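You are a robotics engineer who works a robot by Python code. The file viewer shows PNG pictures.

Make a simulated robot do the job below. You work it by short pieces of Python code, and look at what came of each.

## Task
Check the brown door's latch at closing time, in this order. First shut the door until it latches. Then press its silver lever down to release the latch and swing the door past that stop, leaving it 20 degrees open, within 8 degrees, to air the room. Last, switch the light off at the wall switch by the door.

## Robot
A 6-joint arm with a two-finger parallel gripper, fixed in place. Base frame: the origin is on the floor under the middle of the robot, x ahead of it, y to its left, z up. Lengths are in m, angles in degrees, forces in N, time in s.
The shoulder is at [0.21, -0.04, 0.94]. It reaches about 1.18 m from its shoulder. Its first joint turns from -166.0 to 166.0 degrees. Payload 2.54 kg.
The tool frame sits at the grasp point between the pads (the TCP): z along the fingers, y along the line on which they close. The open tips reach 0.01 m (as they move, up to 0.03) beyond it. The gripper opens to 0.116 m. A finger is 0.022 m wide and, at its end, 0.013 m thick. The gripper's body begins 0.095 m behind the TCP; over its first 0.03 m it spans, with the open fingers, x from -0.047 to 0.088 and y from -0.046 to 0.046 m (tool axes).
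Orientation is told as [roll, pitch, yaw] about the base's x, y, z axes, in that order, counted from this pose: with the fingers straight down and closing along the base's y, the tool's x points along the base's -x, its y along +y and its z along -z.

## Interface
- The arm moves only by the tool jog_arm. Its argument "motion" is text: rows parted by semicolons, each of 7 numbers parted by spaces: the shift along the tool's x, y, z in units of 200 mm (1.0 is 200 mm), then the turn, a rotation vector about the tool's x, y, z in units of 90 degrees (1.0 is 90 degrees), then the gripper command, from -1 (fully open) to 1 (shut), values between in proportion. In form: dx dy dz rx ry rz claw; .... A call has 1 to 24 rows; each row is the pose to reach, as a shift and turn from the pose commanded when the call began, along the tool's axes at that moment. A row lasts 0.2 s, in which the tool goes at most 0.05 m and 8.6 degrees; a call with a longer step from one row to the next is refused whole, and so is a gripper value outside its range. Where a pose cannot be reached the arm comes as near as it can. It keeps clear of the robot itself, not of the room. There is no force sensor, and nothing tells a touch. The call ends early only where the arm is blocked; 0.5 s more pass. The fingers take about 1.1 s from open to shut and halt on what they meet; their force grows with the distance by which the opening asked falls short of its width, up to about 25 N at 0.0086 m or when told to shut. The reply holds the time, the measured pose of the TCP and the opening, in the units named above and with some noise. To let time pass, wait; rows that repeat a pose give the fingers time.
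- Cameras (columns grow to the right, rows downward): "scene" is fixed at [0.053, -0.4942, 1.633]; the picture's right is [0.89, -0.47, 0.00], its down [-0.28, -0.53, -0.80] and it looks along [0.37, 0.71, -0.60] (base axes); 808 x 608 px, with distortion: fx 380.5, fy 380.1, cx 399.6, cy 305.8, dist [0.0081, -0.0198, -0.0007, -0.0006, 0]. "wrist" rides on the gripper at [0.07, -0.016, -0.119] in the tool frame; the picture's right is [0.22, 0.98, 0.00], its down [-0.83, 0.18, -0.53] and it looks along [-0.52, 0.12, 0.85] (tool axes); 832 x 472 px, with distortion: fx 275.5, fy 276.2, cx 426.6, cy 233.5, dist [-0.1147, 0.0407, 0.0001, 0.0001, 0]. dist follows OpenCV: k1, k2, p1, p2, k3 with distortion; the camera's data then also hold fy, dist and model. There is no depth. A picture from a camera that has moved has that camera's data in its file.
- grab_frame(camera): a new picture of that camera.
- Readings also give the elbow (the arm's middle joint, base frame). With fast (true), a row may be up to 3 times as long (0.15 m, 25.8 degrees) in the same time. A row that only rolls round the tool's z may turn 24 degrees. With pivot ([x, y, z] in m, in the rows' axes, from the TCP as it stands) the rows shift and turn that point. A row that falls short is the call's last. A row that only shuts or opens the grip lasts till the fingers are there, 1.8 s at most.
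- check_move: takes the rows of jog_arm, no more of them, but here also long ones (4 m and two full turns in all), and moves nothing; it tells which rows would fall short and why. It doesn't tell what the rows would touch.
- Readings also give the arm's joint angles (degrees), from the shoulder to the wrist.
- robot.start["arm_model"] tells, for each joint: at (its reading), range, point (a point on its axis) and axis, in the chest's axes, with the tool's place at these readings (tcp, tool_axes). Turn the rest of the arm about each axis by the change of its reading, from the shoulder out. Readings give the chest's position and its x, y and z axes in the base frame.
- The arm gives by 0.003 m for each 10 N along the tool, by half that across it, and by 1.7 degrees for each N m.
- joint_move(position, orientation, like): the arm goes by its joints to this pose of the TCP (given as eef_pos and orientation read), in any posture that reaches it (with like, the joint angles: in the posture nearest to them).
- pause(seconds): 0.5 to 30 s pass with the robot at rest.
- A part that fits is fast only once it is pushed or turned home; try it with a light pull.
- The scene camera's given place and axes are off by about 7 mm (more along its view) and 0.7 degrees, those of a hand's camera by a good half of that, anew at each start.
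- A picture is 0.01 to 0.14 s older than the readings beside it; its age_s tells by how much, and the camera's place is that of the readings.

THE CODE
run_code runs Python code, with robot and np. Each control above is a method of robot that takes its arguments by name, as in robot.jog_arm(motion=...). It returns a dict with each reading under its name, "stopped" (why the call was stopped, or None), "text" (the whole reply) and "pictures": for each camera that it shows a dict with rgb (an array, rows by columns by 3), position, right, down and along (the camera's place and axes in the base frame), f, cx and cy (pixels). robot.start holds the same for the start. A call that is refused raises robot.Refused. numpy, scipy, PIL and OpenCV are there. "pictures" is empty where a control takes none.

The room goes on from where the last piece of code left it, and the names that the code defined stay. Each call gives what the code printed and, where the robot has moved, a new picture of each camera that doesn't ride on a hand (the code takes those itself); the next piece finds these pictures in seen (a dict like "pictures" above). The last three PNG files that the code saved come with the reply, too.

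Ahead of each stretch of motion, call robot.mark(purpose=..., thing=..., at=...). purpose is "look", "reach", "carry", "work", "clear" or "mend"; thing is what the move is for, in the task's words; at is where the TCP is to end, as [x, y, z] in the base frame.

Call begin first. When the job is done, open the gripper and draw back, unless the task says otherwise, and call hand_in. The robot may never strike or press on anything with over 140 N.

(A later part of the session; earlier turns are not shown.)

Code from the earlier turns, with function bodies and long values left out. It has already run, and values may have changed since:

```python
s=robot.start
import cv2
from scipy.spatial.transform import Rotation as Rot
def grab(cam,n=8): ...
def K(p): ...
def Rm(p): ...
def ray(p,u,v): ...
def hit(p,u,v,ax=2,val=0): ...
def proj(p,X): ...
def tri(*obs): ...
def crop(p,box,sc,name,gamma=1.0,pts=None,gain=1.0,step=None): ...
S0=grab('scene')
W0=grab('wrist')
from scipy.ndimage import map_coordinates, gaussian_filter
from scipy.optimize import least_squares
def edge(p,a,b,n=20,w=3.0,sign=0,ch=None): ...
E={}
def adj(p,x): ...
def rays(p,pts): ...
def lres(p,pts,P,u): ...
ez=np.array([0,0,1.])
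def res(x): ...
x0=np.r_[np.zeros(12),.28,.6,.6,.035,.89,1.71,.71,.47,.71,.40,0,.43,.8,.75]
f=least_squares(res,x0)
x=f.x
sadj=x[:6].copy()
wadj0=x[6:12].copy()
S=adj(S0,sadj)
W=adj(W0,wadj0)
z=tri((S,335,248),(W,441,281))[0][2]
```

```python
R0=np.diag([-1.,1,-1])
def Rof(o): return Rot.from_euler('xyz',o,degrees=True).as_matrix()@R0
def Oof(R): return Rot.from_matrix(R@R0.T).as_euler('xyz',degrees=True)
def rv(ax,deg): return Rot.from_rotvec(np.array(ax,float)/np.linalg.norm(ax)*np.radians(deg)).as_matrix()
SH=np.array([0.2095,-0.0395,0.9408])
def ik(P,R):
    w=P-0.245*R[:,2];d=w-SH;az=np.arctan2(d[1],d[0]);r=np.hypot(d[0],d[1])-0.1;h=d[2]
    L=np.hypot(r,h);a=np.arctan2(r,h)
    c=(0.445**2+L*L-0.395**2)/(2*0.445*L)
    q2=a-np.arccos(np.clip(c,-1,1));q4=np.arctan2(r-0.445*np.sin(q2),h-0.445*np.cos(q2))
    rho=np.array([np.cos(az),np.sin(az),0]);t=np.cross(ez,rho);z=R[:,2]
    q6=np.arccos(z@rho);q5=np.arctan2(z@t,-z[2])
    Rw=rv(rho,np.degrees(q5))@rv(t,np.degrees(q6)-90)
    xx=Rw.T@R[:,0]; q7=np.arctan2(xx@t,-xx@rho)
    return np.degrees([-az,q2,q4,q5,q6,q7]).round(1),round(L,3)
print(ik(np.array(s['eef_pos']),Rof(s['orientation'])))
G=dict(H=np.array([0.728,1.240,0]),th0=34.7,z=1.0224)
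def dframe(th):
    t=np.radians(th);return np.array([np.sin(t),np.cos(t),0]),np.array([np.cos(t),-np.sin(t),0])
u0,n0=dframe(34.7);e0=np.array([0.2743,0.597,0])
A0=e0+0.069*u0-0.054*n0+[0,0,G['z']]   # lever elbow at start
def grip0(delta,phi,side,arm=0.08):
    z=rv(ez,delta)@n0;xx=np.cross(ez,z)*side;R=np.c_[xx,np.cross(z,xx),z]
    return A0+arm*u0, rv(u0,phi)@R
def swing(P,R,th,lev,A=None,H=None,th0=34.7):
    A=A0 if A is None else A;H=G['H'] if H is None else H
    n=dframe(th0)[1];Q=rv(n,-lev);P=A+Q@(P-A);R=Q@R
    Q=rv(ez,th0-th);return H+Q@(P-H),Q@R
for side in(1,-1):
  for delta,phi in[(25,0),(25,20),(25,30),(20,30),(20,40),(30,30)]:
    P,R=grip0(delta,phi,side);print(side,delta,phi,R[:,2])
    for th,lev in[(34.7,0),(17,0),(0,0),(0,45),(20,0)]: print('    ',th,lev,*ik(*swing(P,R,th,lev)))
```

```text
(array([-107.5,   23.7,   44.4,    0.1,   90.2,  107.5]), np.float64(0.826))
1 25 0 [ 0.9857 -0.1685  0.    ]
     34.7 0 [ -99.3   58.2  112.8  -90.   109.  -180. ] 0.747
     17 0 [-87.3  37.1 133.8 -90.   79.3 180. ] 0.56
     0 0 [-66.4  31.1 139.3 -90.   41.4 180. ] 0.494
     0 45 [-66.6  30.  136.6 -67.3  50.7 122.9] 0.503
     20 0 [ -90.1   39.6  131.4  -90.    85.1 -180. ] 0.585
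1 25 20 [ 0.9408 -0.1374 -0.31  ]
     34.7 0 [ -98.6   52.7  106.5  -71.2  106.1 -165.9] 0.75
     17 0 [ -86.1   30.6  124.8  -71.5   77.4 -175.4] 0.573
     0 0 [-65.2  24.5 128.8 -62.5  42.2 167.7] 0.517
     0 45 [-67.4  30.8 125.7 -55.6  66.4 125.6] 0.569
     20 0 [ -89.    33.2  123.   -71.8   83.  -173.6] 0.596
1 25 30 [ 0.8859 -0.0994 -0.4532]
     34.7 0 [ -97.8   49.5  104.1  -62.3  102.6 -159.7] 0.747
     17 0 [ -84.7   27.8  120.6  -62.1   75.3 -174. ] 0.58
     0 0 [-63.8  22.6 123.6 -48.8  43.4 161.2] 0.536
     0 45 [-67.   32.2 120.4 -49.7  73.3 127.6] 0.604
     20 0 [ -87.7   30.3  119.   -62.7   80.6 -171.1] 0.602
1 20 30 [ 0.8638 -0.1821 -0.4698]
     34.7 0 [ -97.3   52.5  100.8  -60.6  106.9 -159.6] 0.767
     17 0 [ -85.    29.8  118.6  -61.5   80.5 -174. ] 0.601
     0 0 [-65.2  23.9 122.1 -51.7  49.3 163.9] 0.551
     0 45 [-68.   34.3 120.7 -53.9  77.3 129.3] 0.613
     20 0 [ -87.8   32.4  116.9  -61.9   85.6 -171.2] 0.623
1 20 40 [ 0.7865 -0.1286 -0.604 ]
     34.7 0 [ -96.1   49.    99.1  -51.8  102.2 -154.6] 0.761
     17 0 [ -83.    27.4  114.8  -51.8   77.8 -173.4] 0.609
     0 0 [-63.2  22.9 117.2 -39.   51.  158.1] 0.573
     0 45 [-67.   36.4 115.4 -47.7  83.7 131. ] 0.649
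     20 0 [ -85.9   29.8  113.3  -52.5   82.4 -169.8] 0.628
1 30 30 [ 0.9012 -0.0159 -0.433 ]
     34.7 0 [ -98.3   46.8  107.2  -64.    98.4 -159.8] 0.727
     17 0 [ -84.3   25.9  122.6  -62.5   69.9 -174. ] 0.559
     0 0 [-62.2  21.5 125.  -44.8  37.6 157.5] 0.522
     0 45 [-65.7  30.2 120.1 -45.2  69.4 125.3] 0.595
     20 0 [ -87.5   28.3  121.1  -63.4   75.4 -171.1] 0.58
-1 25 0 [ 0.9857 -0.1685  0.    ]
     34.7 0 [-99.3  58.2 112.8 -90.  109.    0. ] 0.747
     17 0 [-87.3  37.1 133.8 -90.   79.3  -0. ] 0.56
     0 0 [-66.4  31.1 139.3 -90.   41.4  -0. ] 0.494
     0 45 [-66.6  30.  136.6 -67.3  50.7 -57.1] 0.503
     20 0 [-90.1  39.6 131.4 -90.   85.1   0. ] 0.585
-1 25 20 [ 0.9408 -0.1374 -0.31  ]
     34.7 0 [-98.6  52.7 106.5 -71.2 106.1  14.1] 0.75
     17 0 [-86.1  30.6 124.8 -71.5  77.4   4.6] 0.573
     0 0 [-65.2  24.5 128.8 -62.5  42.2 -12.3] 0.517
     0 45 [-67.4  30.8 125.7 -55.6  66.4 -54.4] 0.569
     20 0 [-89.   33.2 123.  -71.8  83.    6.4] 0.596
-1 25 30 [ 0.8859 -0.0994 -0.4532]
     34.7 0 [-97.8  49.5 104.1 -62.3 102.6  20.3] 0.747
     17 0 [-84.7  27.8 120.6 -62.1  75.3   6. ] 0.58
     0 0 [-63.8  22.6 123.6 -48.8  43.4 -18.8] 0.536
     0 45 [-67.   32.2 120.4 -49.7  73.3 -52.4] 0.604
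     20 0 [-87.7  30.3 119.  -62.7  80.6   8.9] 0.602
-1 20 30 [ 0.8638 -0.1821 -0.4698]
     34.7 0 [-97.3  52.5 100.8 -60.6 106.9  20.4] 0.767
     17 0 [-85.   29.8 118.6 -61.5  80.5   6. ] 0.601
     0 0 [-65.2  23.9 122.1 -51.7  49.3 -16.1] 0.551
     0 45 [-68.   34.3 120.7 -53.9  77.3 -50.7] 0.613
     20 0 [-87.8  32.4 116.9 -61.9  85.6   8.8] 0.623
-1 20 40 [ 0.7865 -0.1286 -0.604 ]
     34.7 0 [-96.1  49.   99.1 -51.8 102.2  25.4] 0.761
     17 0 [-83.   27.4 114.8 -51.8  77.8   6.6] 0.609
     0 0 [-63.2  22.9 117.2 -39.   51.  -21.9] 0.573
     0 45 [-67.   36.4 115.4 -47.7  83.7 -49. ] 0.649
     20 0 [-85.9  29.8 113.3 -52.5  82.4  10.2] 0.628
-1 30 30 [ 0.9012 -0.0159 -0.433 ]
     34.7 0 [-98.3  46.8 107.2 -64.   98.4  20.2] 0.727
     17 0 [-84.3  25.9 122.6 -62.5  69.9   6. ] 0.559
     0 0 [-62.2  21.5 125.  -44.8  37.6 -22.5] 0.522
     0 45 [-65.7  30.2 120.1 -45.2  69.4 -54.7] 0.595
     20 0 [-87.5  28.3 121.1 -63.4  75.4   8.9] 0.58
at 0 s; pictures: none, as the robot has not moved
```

```python
def fk(q):
    q1,q2,q4,q5,q6,q7=q;az=np.radians(-q1);rho=np.array([np.cos(az),np.sin(az),0]);t=np.cross(ez,rho)
    a,b=np.radians([q2,q4]);w=SH+rho*(0.445*np.sin(a)+0.395*np.sin(b)+0.1)+ez*(0.445*np.cos(a)+0.395*np.cos(b))
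    Rw=rv(rho,q5)@rv(t,q6-90);c=np.radians(q7);xx=Rw@(t*np.sin(c)-rho*np.cos(c));z=Rw@(-ez)
    return w+0.245*z,np.c_[xx,np.cross(z,xx),z]
CMD=[np.array(s['eef_pos']),Rof([0,0,0])]
def claw(op): return float(np.clip(1-2*op/0.116,-1,1))
def rows(L):
    P0,Rc=CMD;out=[];pp,pr=P0,Rc;mx=[0,0]
    for P,R,c in L:
        d=Rc.T@(P-P0)/0.2;r=np.degrees(Rot.from_matrix(Rc.T@R).as_rotvec())/90
        out.append(' '.join('%.5f'%v for v in [*d,*r,c]))
        mx=[max(mx[0],np.linalg.norm(P-pp)),max(mx[1],np.degrees(Rot.from_matrix(pr.T@R).magnitude()))];pp,pr=P,R
    return '; '.join(out),mx
LOG=[]
def dev(r):
    P=np.array(r['eef_pos']);R=Rof(r['orientation'])
    return (P-CMD[0])*1000,np.degrees(Rot.from_matrix(R@CMD[1].T).as_rotvec())
def go(L):
    m,mx=rows(L);r=robot.jog_arm(motion=m);CMD[0],CMD[1]=L[-1][0].copy(),L[-1][1].copy();LOG.append((CMD[0],CMD[1],r))
    print(r['text']);print('stopped',r['stopped'],'dev mm,deg',*dev(r));return r
def chk(L):
    m,mx=rows(L);print(len(L),'rows, max step',mx);print(robot.check_move(motion=m)['text'])
def ease(n,a=0.25):
    t=np.linspace(0,1,2001);v=np.minimum(1,np.minimum(t,1-t)/a);v=np.sin(v*np.pi/2);c=np.cumsum(v);c=(c-c[0])/(c[-1]-c[0])
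    return np.interp(np.arange(1,n+1)/n,t,c)
def lerp(a,b,f):
    return a[0]+(b[0]-a[0])*f, Rot.from_rotvec(Rot.from_matrix(b[1]@a[1].T).as_rotvec()*f).as_matrix()@a[1]
Pg,Rg=grip0(30,10,-1)
print(Pg,Rg,ik(Pg,Rg))
Pp=Pg-0.11*Rg[:,2]+[0,-0.005,0.01];print(Pp,ik(Pp,Rg))
qa=ik(*CMD)[0];qb=ik(Pp,Rg)[0]
L1=[]
for f in ease(20,0.2):
    P,R=fk(qa+(qb-qa)*f)
    P=P+(1-f)*(CMD[0]-fk(qa)[0])+f*(Pp-fk(qb)[0])
    L1.append((P,R,claw(0.116+(0.07-0.116)*f)))
L1[-1]=(Pp,Rg,claw(0.07))
for P,R,c in L1[::2]: print(P,ik(P,R))
chk(L1)
```

```text
[0.3147 0.7502 1.0224] [[-0.0882 -0.1428  0.9858]
 [-0.9923  0.0989 -0.0744]
 [-0.0868 -0.9848 -0.1504]] (array([-99.6,  52.8, 112.4, -81.1, 103.7,   7.2]), np.float64(0.729))
[0.2063 0.7534 1.0489] (array([-106.8,   55.6,  105.7,  -80.7,  110.9,    8.4]), np.float64(0.761))
[0.0447 0.4946 1.3813] (array([-107.5,   23.8,   45.2,   -0.9,   90.2,  106.4]), np.float64(0.825))
[0.0616 0.5356 1.3498] (array([-107.5,   26.4,   50.1,   -7.4,   91.9,   98.4]), np.float64(0.822))
[0.0863 0.5894 1.3058] (array([-107.4,   30.2,   57.2,  -16.8,   94.3,   87. ]), np.float64(0.817))
[0.1111 0.6373 1.263 ] (array([-107.3,   33.9,   64.3,  -26.2,   96.8,   75.4]), np.float64(0.811))
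[0.1348 0.6778 1.222 ] (array([-107.2,   37.7,   71.5,  -35.7,   99.2,   63.8]), np.float64(0.804))
[0.1563 0.7103 1.183 ] (array([-107.1,   41.4,   78.6,  -45.1,  101.7,   52.2]), np.float64(0.796))
[0.1748 0.7342 1.1456] (array([-107. ,   45.2,   85.8,  -54.5,  104.1,   40.5]), np.float64(0.788))
[0.1898 0.7492 1.1098] (array([-106.9,   48.9,   93. ,  -64. ,  106.6,   28.9]), np.float64(0.779))
[0.2006 0.7551 1.0756] (array([-106.9,   52.6,  100. ,  -73.3,  109. ,   17.5]), np.float64(0.769))
[0.2057 0.7539 1.0522] (array([-106.8,   55.2,  105. ,  -79.8,  110.6,    9.5]), np.float64(0.762))
20 rows, max step [np.float64(0.03703831519532353), np.float64(7.306486882001542)]
every row is in reach
at 0 s; pictures: scene
```

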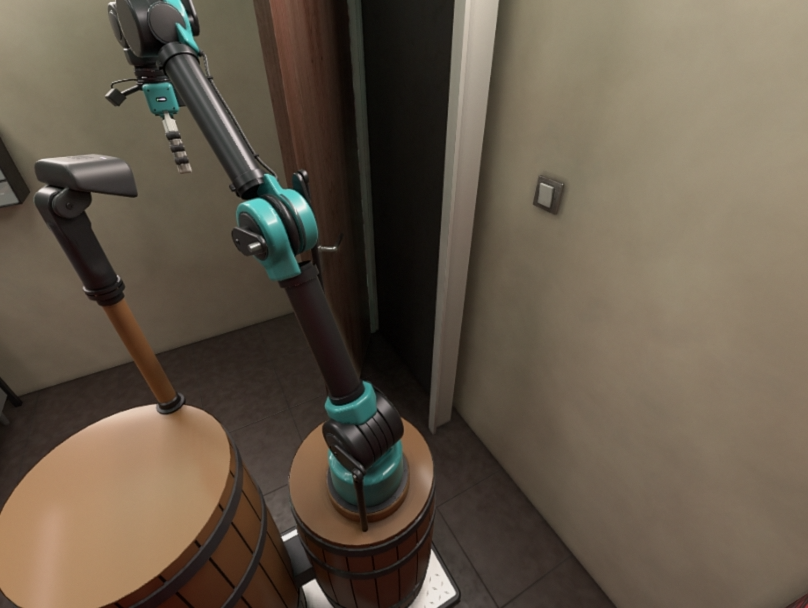

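```python
robot.mark(purpose='reach',thing='silver lever of the brown door',at=[float(v) for v in Pg])
r=go(L1)
W1=grab('wrist');print({a:b for a,b in W1.items() if a!='rgb'})
pts=proj(W1,[A0,A0+0.115*u0,A0+0.054*n0,Pg])
print(pts)
crop(W1,(0,0,832,472),2,'a.png',0.8,pts)
```

```text
time_s: 5.2
eef_pos: [0.2064, 0.7511, 1.0499]
orientation: [-81.1, -5.0, 85.1]
opening: 0.0699
joint angles: [-106.9, 54.6, 0.0, 105.8, -80.5, 110.7, 8.6]
elbow: [0.1062, 0.3081, 1.1982]
joints allow a turn about the tool's z of: [160.0, -180.0]
chest position: [0.2104, 0.0012, 0.9385]
chest axes: [[1.0, 0.0, -0.0003], [0.0, 1.0, -0.0021], [0.0003, 0.0021, 1.0]]
stopped None dev mm,deg [ 0.1134 -2.3299  0.9578] [0.0379 0.2145 0.1973]
{'position': array([0.0853, 0.6885, 1.0777]), 'right': array([-0.1618, -0.1165, -0.9799]), 'down': array([-0.4829,  0.8754, -0.0242]), 'along': array([ 0.8606,  0.4694, -0.1979]), 'f': 275.5, 'cx': 426.6, 'cy': 233.5, 'fy': 276.2, 'dist': array([-0.1147,  0.0407,  0.0001,  0.0001,  0.    ]), 'model': 'radial', 'age_s': 0.021}
[[466.291   88.168 ]
 [429.9822 192.5541]
 [455.7799  42.2755]
 [437.9893 169.4437]]
at 5 s; pictures: scene, a.png
```

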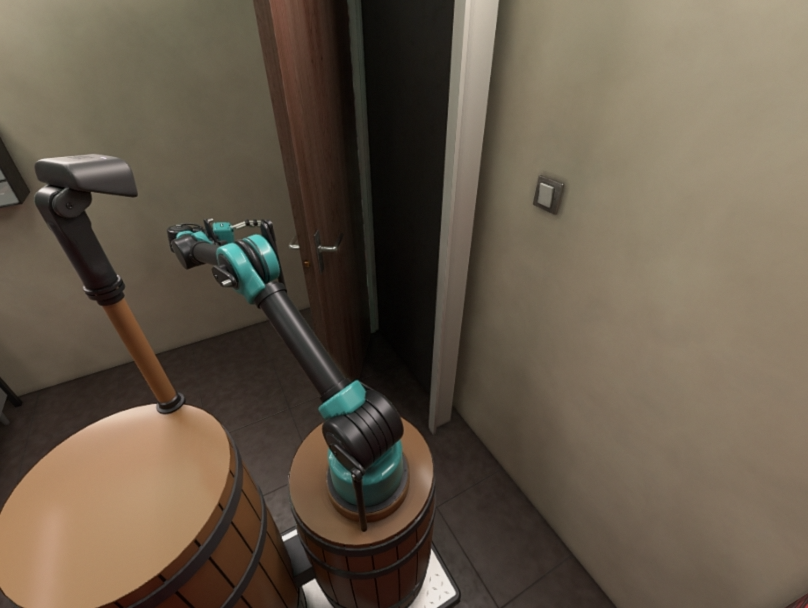

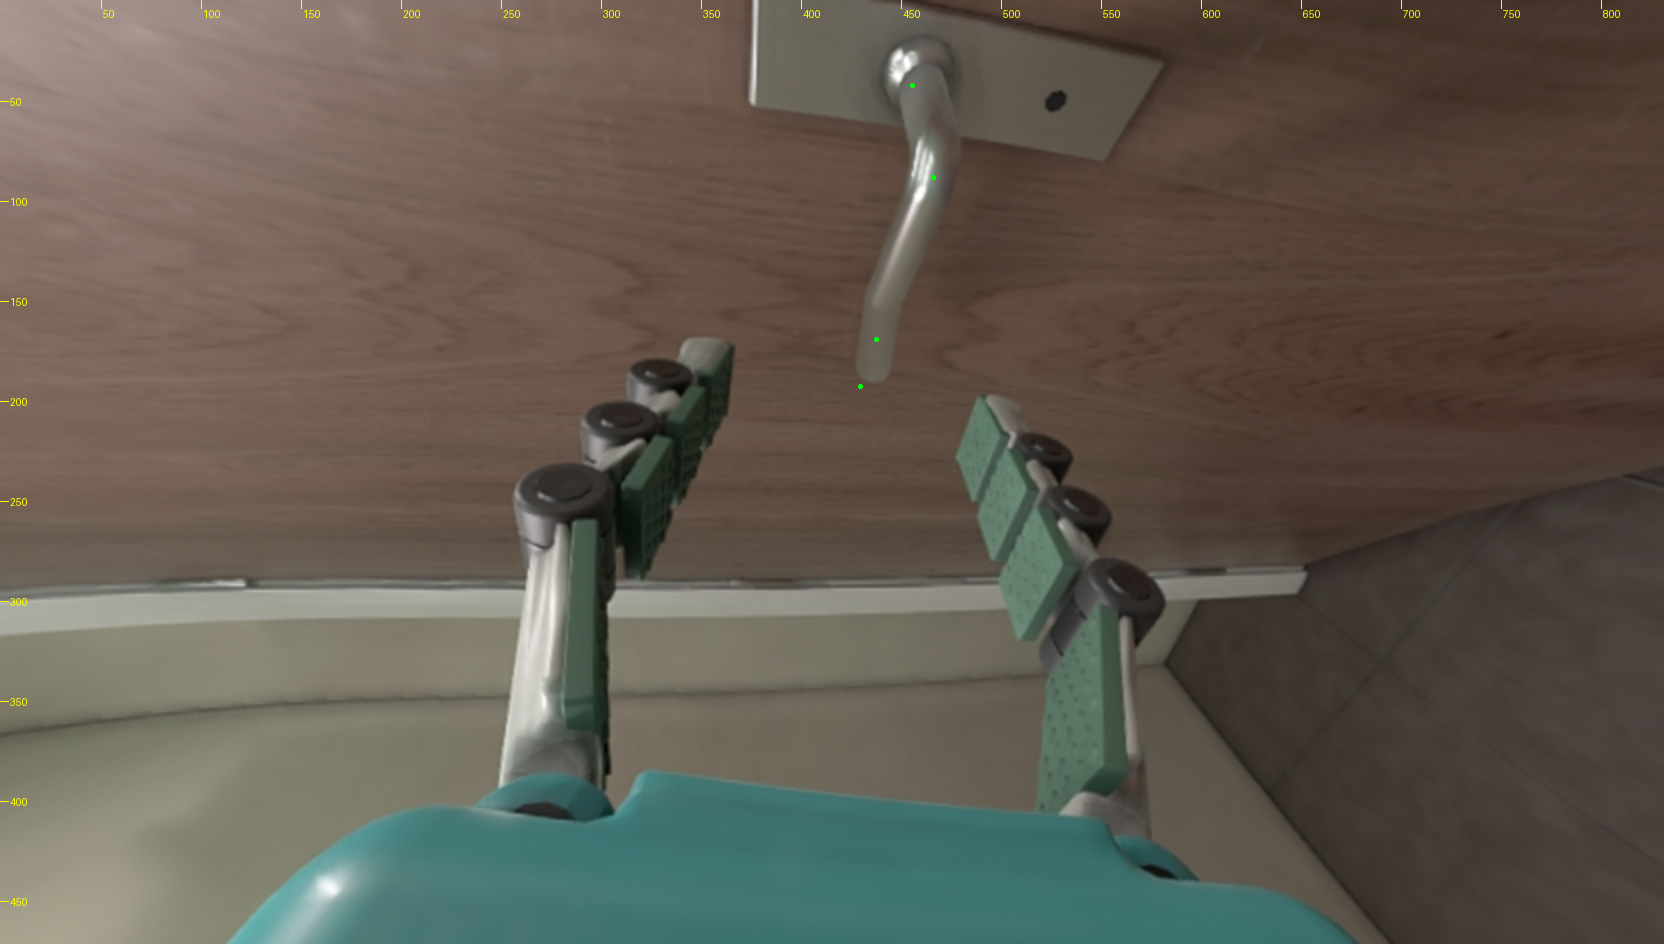

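```python
S1=adj(grab('scene'),sadj)
crop(W1,(360,0,600,210),6,'a.png',0.9)
crop(W0,(450,220,535,290),14,'b.png',0.8)
crop(W1,(540,260,680,340),10,'c.png',0.8)
```

```text
at 5 s; pictures: a.png, b.png, c.png
```

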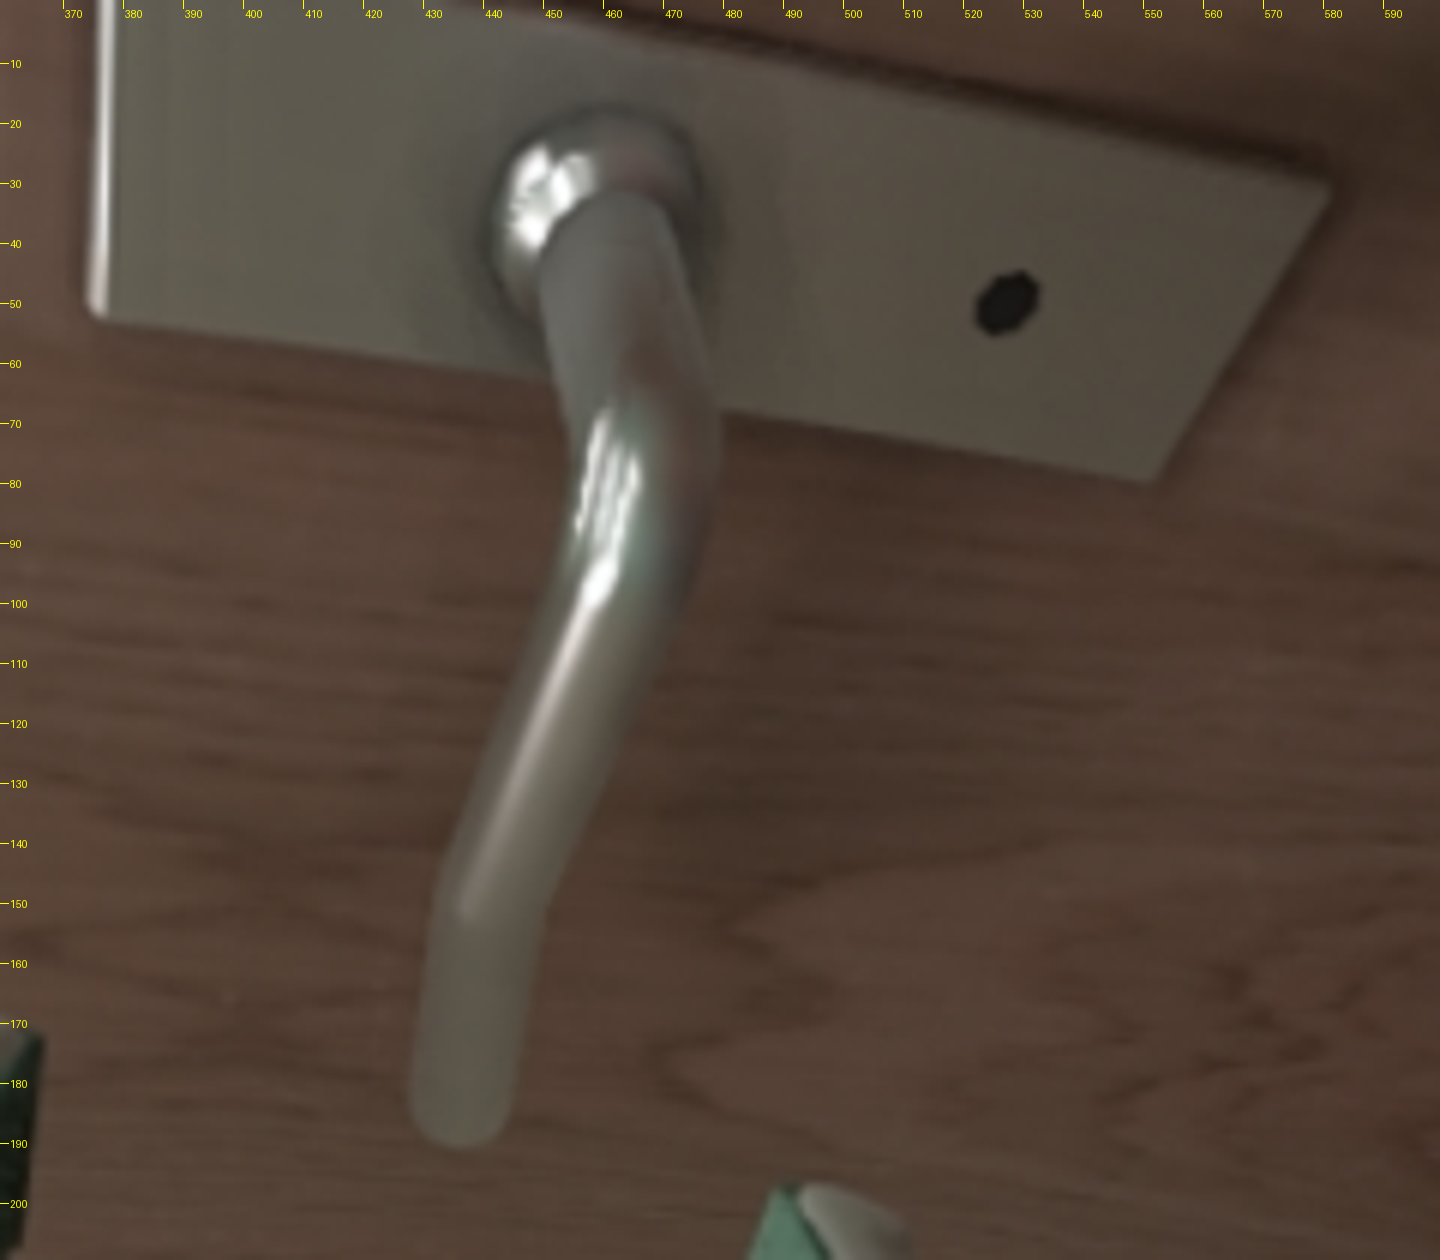

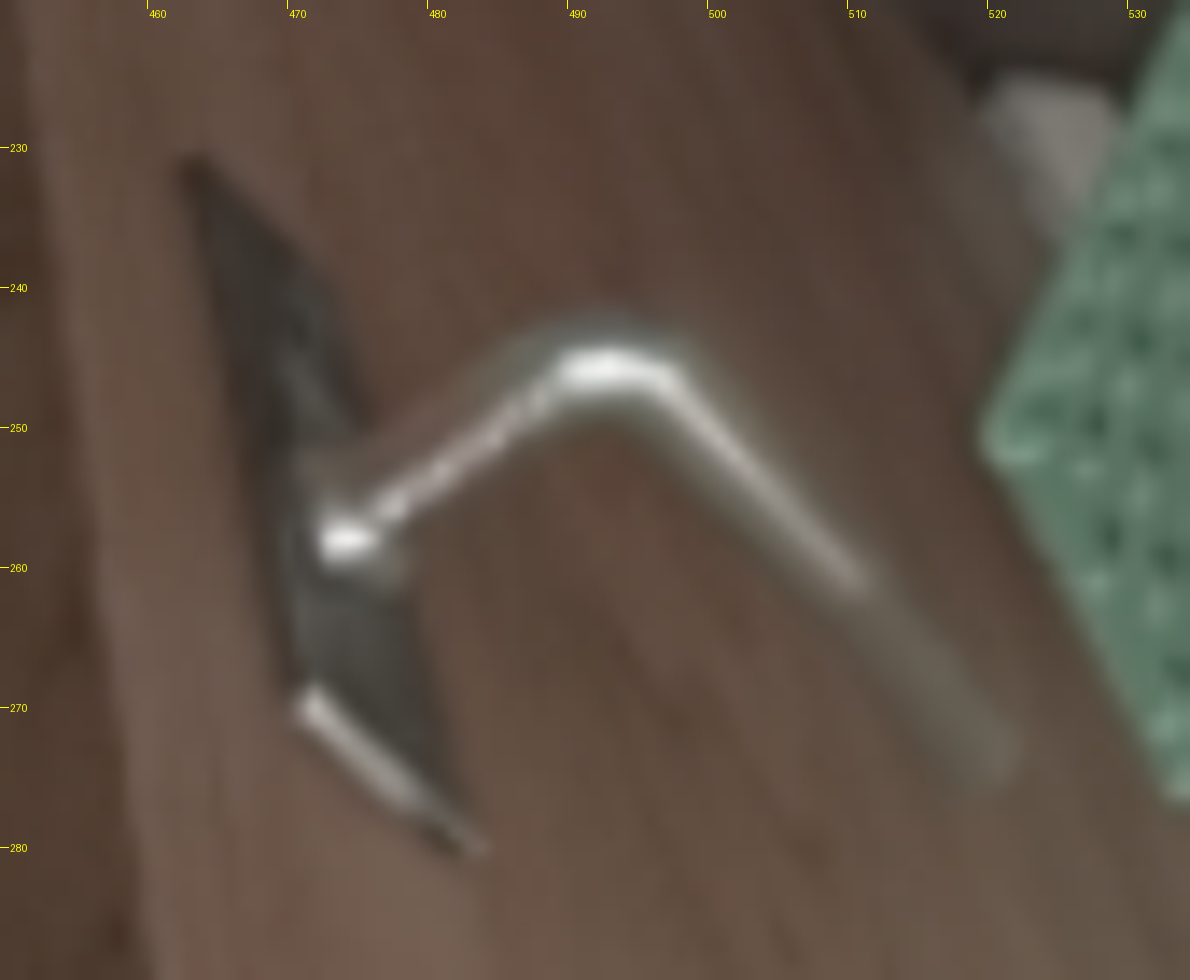

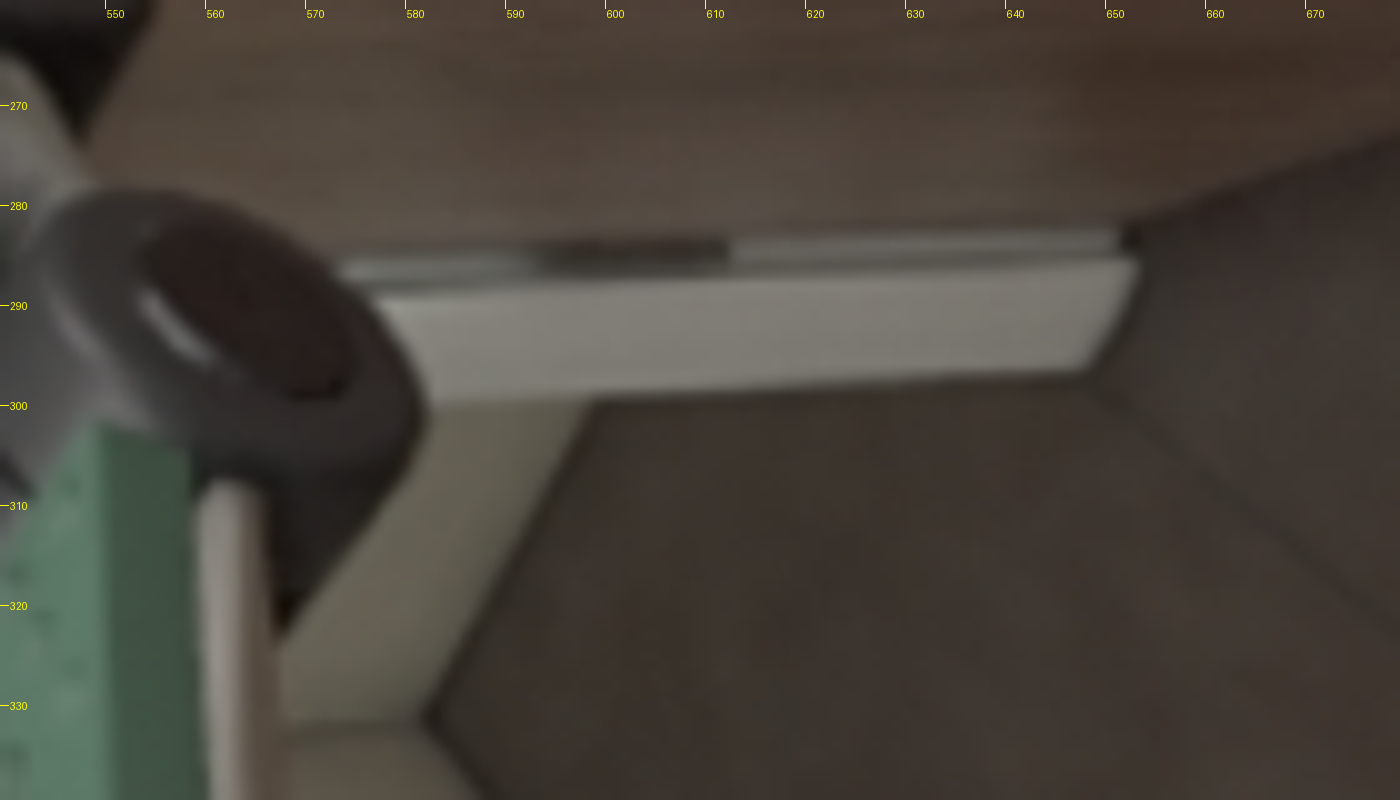

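```python
crop(W1,(40,270,200,330),10,'a.png',0.9)
crop(S1,(270,210,360,290),14,'b.png',0.8)
crop(W1,(310,270,500,320),8,'c.png',0.9)
```

```text
at 5 s; pictures: a.png, b.png, c.png
```

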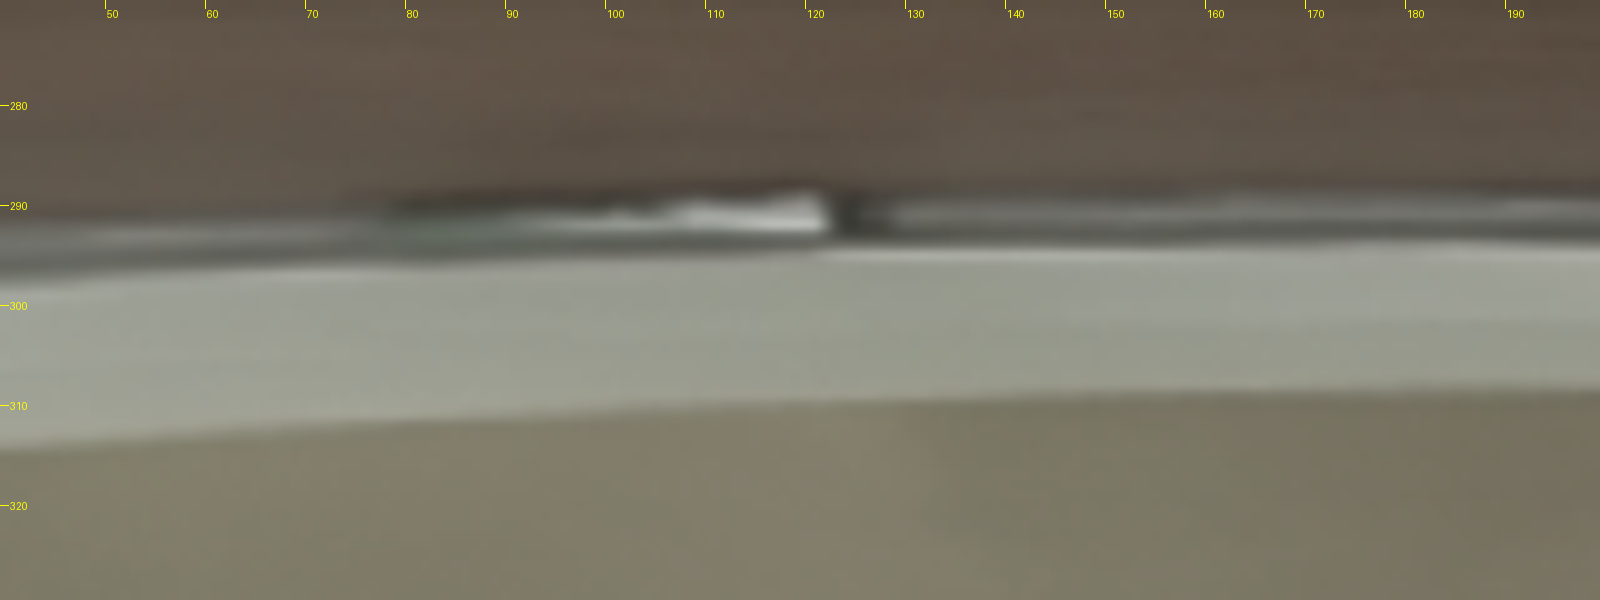

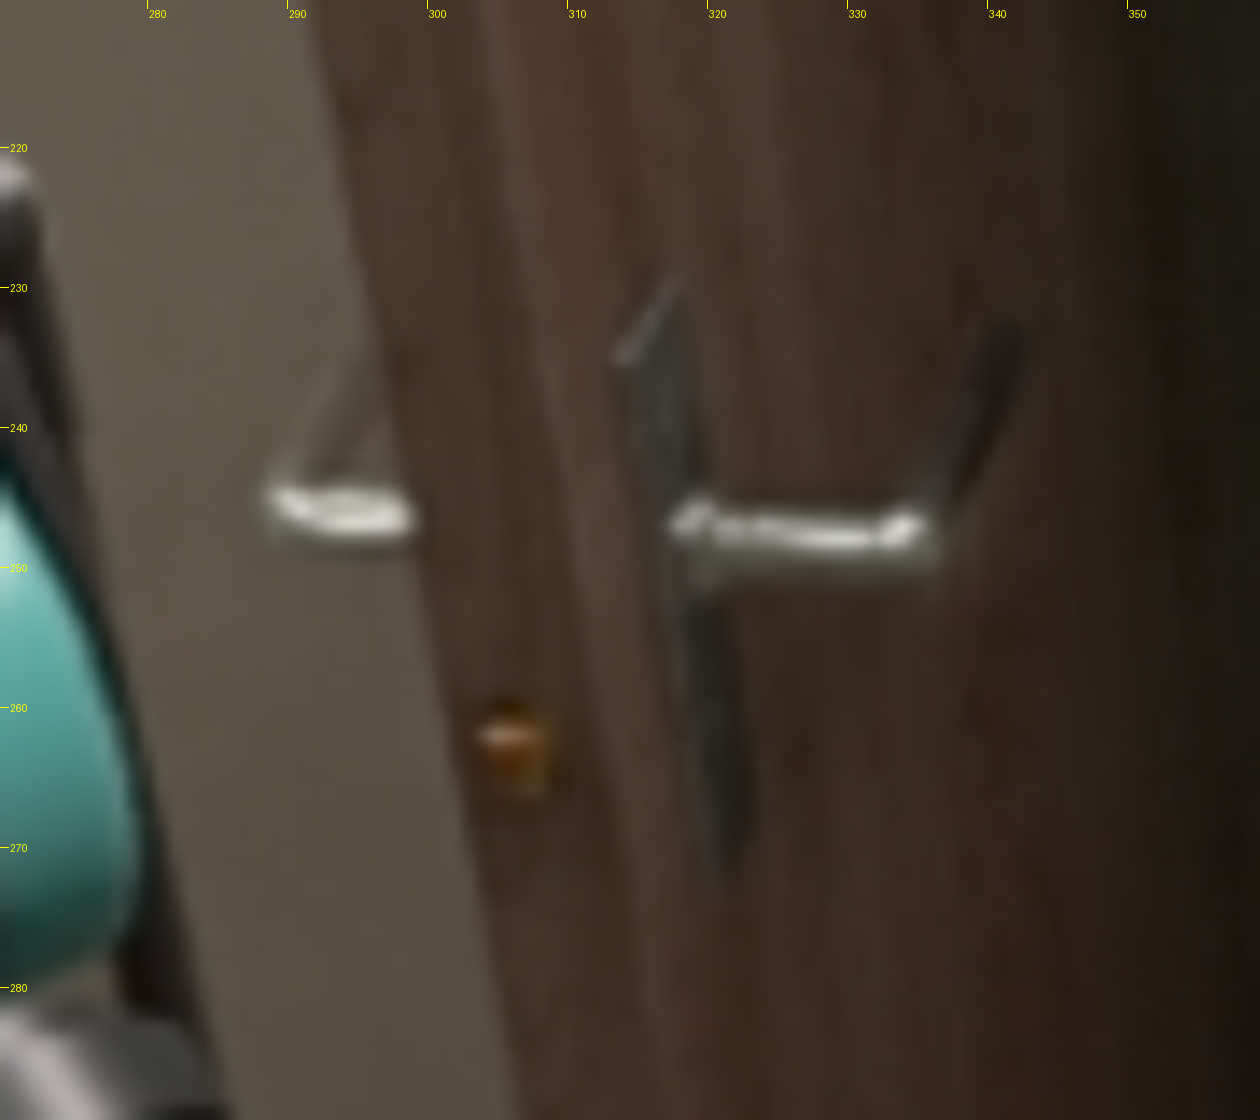

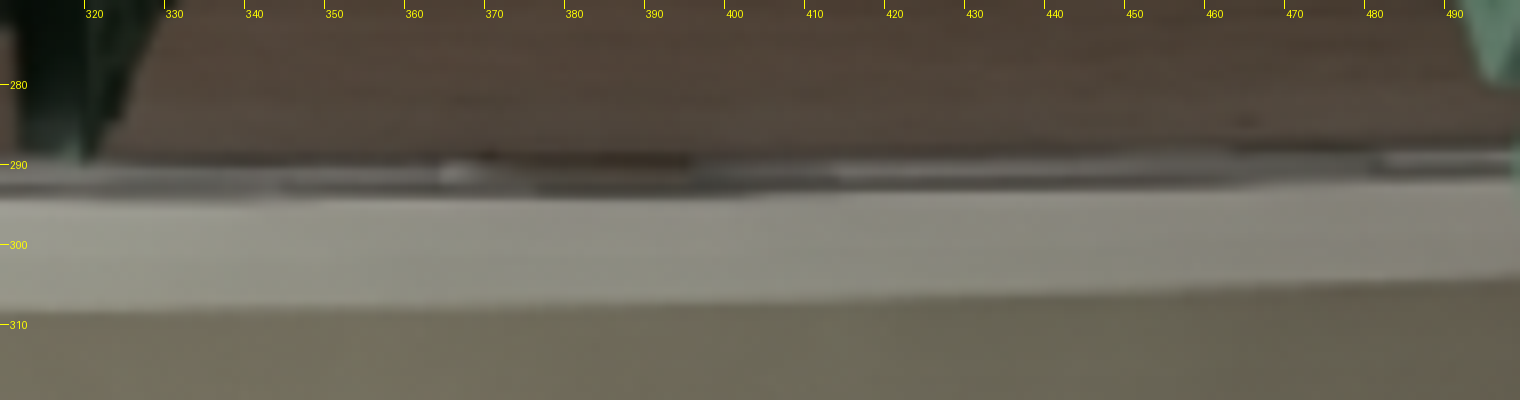

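```python
def wadj(p,c):  # offset in the camera's own axes
    M=Rm(p).T;return adj(p,np.r_[M@c[:3],M@c[3:6]])
E['W1_jo']=np.r_[edge(W1,(10,316),(120,309.7),6),edge(W1,(130,309.5),(245,308),6),edge(W1,(320,308.5),(490,304.5),8),edge(W1,(603,299),(644,296.5),4)]
E['W1_bottom']=edge(W1,(660,280),(800,240),10,w=5)
E['W1_corner']=np.r_[edge(W1,(10,366),(110,355),5,w=1)[:0].reshape(0,2)]
E['W1_far']=edge(W1,(587,337),(690,466),10,w=5)
E['W1_wall']=edge(W1,(597,303),(584,327),5,w=3)
E['W_hjo']=edge(W0,(630,405),(657,450),6)
PT={'pl_th':[(0,483,279.7),(1,376.3,52.3)],'pl_bf':[(0,463.7,230.5),(1,581.3,30.8)],'pl_bh':[(0,472.7,239.5),(1,551.5,80)],
    'tip':[(0,519.3,273.2),(1,436.3,182.7)],'kink':[(0,510.5,261.5),(1,441,150)],'oe':[(0,441,281),(2,335,248)],
    'bolt':[(0,445,239.7),(2,306.3,263)],'hjf':[(0,528,226),(1,648,296.5)],'elb':[(0,493,246),(1,466.5,80),(2,290.3,246)]}
def cams(x):
    return [adj(wadj(W0,x[6:12]),x[26:32]),adj(wadj(W1,x[6:12]),x[32:38]),adj(S0,x[:6])]
def res2(x):
    W,V,S=cams(x)
    ex,ey,th,T,xw,yf,jx,jy,jox,joy,hy,sby,h1,h2=x[12:26]
    u=np.array([np.sin(th),np.cos(th),0]);n=np.array([np.cos(th),-np.sin(th),0]);e=np.array([ex,ey,0])
    r=[lres(W,E['W_edge_in'][3:],e,ez),lres(W,E['W_edge_out'],e+T*n,ez),lres(S,E['S_edge_in'],e,ez),lres(S,E['S_edge_out'],e+T*n,ez),
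       lres(W,E['W_bottom'],e+[0,0,x[38]],u),lres(W,E['W_wall'],[xw,0,0],[0,1,0]),lres(S,E['S_wall'],[xw,0,0],[0,1,0]),
       lres(W,E['W_far'],[0,yf,0],[1,0,0]),lres(S,E['S_far'],[0,yf,0],[1,0,0]),
       lres(W,E['W_jamb_o'],[jox,joy,0],ez),lres(W,E['W_jamb_i'],[0.76,jy,0],ez),lres(S,E['S_jamb_i'],[jx,0.46,0],ez),lres(S,E['S_jamb_b'],[0.83,sby,0],ez),
       lres(S,E['S_hj'],[h1,1.25,0],ez),lres(S,E['S_hd'],[h2,1.25,0],ez),
       lres(V,E['W1_jo'],[jox,hy,0],ez),lres(W,E['W_hjo'],[jox,hy,0],ez),lres(V,E['W1_bottom'],e+[0,0,x[38]],u),lres(V,E['W1_far'],[0,yf,0],[1,0,0]),lres(V,E['W1_wall'],[xw,0,0],[0,1,0])]
    r=[a/np.sqrt(len(a))*2/0.5 for a in r]
    r+= [proj(W,[jox,joy,0])[0]-[389,199.5],proj(S,[jox,joy,0])[0]-[433,434],proj(V,[jox,hy,0])[0]-[648,296.5]]
    C=[W,V,S]
    for k,ob in PT.items():
        X=tri(*[(C[i],a,b) for i,a,b in ob])[0]
        wt=0.5 if k in('kink','elb','oe') else 1.2
        for i,a,b in ob: r.append((proj(C[i],X)[0]-[a,b])*wt)
        if k.startswith('pl'): r.append([((X-e)@n+0.004)/0.002])
    r+= [x[:3]/0.006,x[3:6]/np.radians(.6),x[6:9]/.003,x[9:12]/np.radians(.35),x[26:29]/.001,x[29:32]/np.radians(.15),x[32:35]/.001,x[35:38]/np.radians(.15),[(x[38]-.01)/.004]]
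    return np.concatenate(r)
x0=np.r_[x,np.zeros(12),.01];x0[6:12]=0;x0[22]=1.29
f=least_squares(res2,x0,x_scale=0.01);y=f.x
print(f.cost,y[:3],np.degrees(y[3:6]),y[6:9],np.degrees(y[9:12]));print(y[12:26],np.degrees(y[14]),y[26:])
C=cams(y);W,V,S=C
th0=np.degrees(y[14]);u0,n0=dframe(th0);e0=np.array([y[12],y[13],0])
def dc(X): return np.array([(X-e0)@u0,(X-e0)@n0,X[2]])
for k,ob in PT.items():
    X,e=tri(*[(C[i],a,b) for i,a,b in ob]);print(k,X,dc(X),np.round(e,4))
def hitp(p,a,b,off):
    o,d=ray(p,a,b);return o+d*(off-(o-e0)@n0)/(d@n0)
print('rose',dc(hitp(V,459,36,-0.005)),'keyhole',dc(hitp(V,527.3,50,-0.004)))
for q in[(100,291),(380,291),(602,285.2),(651,282.3),(653.5,285.3)]:
    print(q,hitp(V,*q,0),dc(hitp(V,*q,0)),hit(V,*q,0,y[20]))
print(hit(V,651,282.3,2,.01),hit(V,653.5,285.3),hit(W,397.5,200.5),hit(W,399,209))
```

```text
11.38658518617252 [-0.0004 -0.0037 -0.0006] [ 0.1787  0.3954 -0.8323] [ 0.0004  0.002  -0.0001] [-0.1578 -0.3319  0.0404]
[0.2806 0.5974 0.6107 0.0385 0.9006 1.7036 0.7231 0.4691 0.7152 0.3996
 1.2993 0.4256 0.8317 0.7736] 34.990376826959896 [ 0.0002  0.0002 -0.0001  0.0005 -0.0006 -0.0007 -0.0002 -0.0001  0.0001
 -0.0001 -0.0012 -0.      0.0099]
pl_th [0.3252 0.6684 1.0799] [ 0.0838 -0.0041  1.0799] [0.0004 0.0004]
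pl_bf [0.3026 0.6356 0.932 ] [ 0.0439 -0.0039  0.932 ] [0.0005 0.0005]
pl_bh [0.3255 0.6676 0.9305] [ 0.0833 -0.0035  0.9305] [0.0014 0.0014]
tip [0.3389 0.7734 1.0178] [ 0.1777 -0.0532  1.0178] [0.0005 0.0005]
kink [0.3049 0.7349 1.0257] [ 0.1266 -0.0589  1.0257] [0.0009 0.0009]
oe [0.3991 0.5986 1.0208] [0.069  0.0963 1.0208] [0.0005 0.0005]
bolt [0.2933 0.5823 1.0032] [-0.005   0.0191  1.0032] [0.0007 0.0007]
hjf [0.7071 1.2913 0.0106] [ 0.8131 -0.0485  0.0106] [0.0017 0.0017]
elb [0.2733 0.6826 1.0231] [ 0.0656 -0.0548  1.0231] [0.0017 0.001  0.001 ]
rose [ 0.0629 -0.005   1.0215] keyhole [ 0.0642 -0.004   0.9656]
(100, 291) [0.737  1.2494 1.808 ] [ 0.7959 -0.      1.808 ] [0.7152 1.2308 1.7836]
(380, 291) [0.7408 1.2549 1.0532] [0.8026 0.     1.0532] [0.7152 1.2329 1.0542]
(602, 285.2) [0.7404 1.2542 0.233 ] [ 0.8018 -0.      0.233 ] [0.7152 1.2326 0.2654]
(651, 282.3) [0.7314 1.2414 0.0026] [ 0.7861 -0.      0.0026] [0.7152 1.2276 0.0294]
(653.5, 285.3) [ 0.7604  1.2828 -0.0707] [ 0.8367 -0.     -0.0707] [0.7152 1.2433 0.0059]
[0.7269 1.2376 0.01  ] [0.7187 1.2463 0.    ] [0.7165 0.4464 0.    ] [0.7715 0.4646 0.    ]
at 5 s; pictures: none, as the robot has not moved
```

```python
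sadj=y[:6].copy();wc=y[6:12].copy()
CMD[0]=np.array(r['eef_pos'])
H=np.array([0.724,1.240,0])
A0=e0+0.064*u0-0.056*n0+[0,0,1.0215]
Pg,Rg=grip0(30,10,-1,0.078);Pg=Pg+[0,0,0.001];Rg=rv(n0,-4)@Rg
print(Pg,ik(Pg,Rg))
a=(CMD[0].copy(),CMD[1].copy())
L=[(*lerp(a,(Pg,Rg),f),claw(0.07-0.025*f)) for f in ease(7,0.4)]
chk(L)
robot.mark(purpose='reach',thing='silver lever of the brown door',at=[float(v) for v in Pg])
r=go(L)
W2=wadj(grab('wrist'),wc)
crop(W2,(0,0,832,472),2,'a.png',0.8,proj(W2,[A0,A0+0.114*u0,Pg]))
```

```text
[0.3161 0.7458 1.0225] (array([-99.4,  52.1, 111.7, -79. , 104.3,   4.3]), np.float64(0.729))
7 rows, max step [np.float64(0.022804413671954054), np.float64(0.8077473343894905)]
every row is in reach
time_s: 6.9
eef_pos: [0.3161, 0.7476, 1.0223]
orientation: [-79.6, -1.5, 84.5]
opening: 0.0448
joint angles: [-99.5, 51.9, 0.0, 111.4, -79.3, 104.4, 4.3]
elbow: [0.1507, 0.3063, 1.2125]
joints allow a turn about the tool's z of: [160.0, -170.0]
chest position: [0.2105, 0.0013, 0.9385]
chest axes: [[1.0, 0.0001, -0.0004], [-0.0001, 1.0, -0.0022], [0.0004, 0.0022, 1.0]]
stopped None dev mm,deg [-0.0327  1.7903 -0.2   ] [-0.0262 -0.2573 -0.0262]
at 7 s; pictures: scene, a.png
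```

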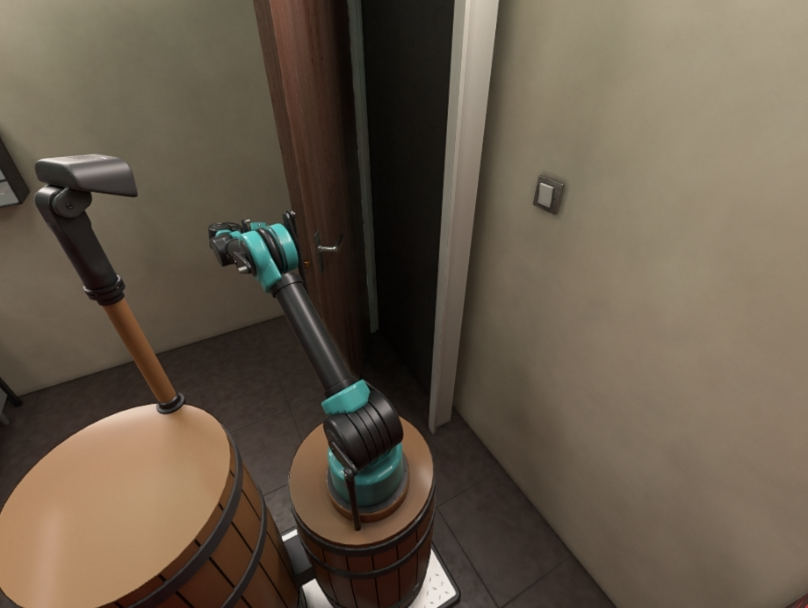

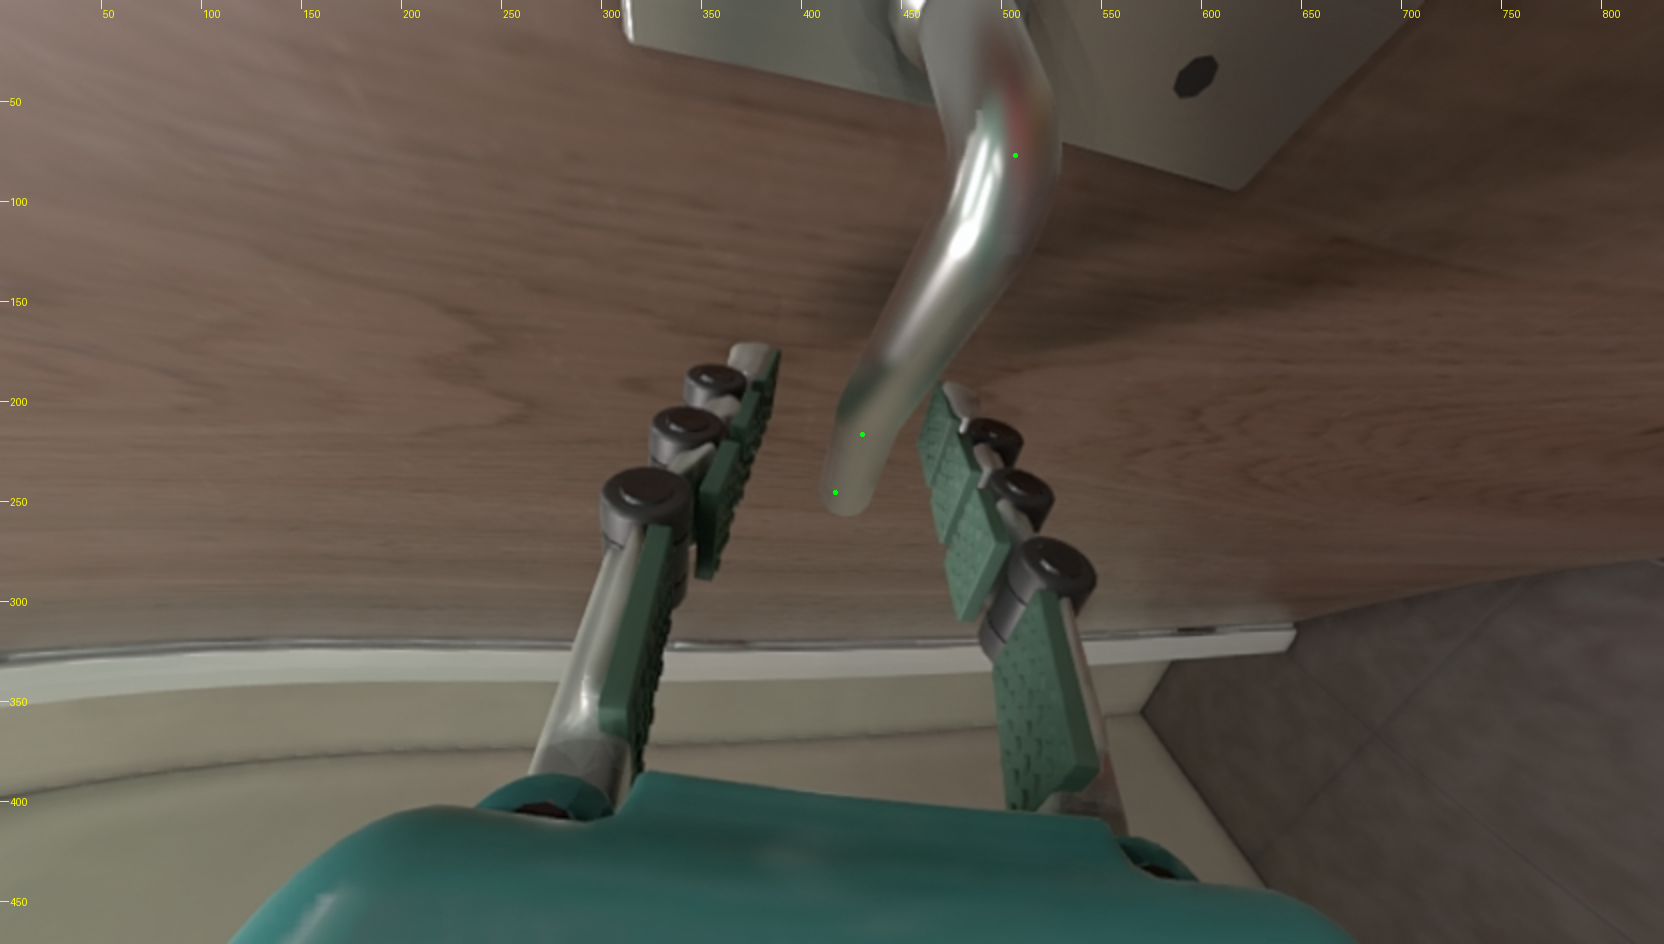

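```python
for nm,ob in {'tip':[(W,519.3,273.2),(V,436.3,182.7),(W2,422.5,245)],'plth':[(W,483,279.7),(V,376.3,52.3),(W2,315,20.5)],'plbh':[(V,551.5,80),(W2,618.5,95)],'key':[(V,527.3,50),(W2,597.3,38)]}.items():
    X,e=tri(*ob);print(nm,dc(X),np.round(e,4))
r=go([(CMD[0].copy(),CMD[1].copy(),1.0)])
W3=wadj(grab('wrist'),wc)
crop(W3,(200,0,700,400),3,'a.png',0.8,proj(W3,[A0,A0+0.114*u0,Pg]))
```

```text
tip [ 0.1776 -0.0541  1.018 ] [0.0005 0.0012 0.0014]
plth [ 0.0844 -0.0045  1.0801] [0.0011 0.0004 0.0016]
plbh [ 0.0844 -0.0059  0.9321] [0.001 0.001]
key [ 0.0646 -0.0051  0.9655] [0.0009 0.0009]
time_s: 8.1
eef_pos: [0.3153, 0.7477, 1.0221]
orientation: [-79.1, -0.7, 84.6]
opening: 0.0156
joint angles: [-99.5, 51.8, 0.0, 111.4, -78.6, 104.4, 3.7]
elbow: [0.1516, 0.3079, 1.2116]
joints allow a turn about the tool's z of: [160.0, -170.0]
chest position: [0.2109, 0.0032, 0.9392]
chest axes: [[1.0, 0.0, -0.0005], [0.0, 1.0, -0.003], [0.0005, 0.003, 1.0]]
stopped None dev mm,deg [-0.8327  1.8903 -0.4   ] [-0.7749  0.3161  0.0852]
at 8 s; pictures: scene, a.png
```

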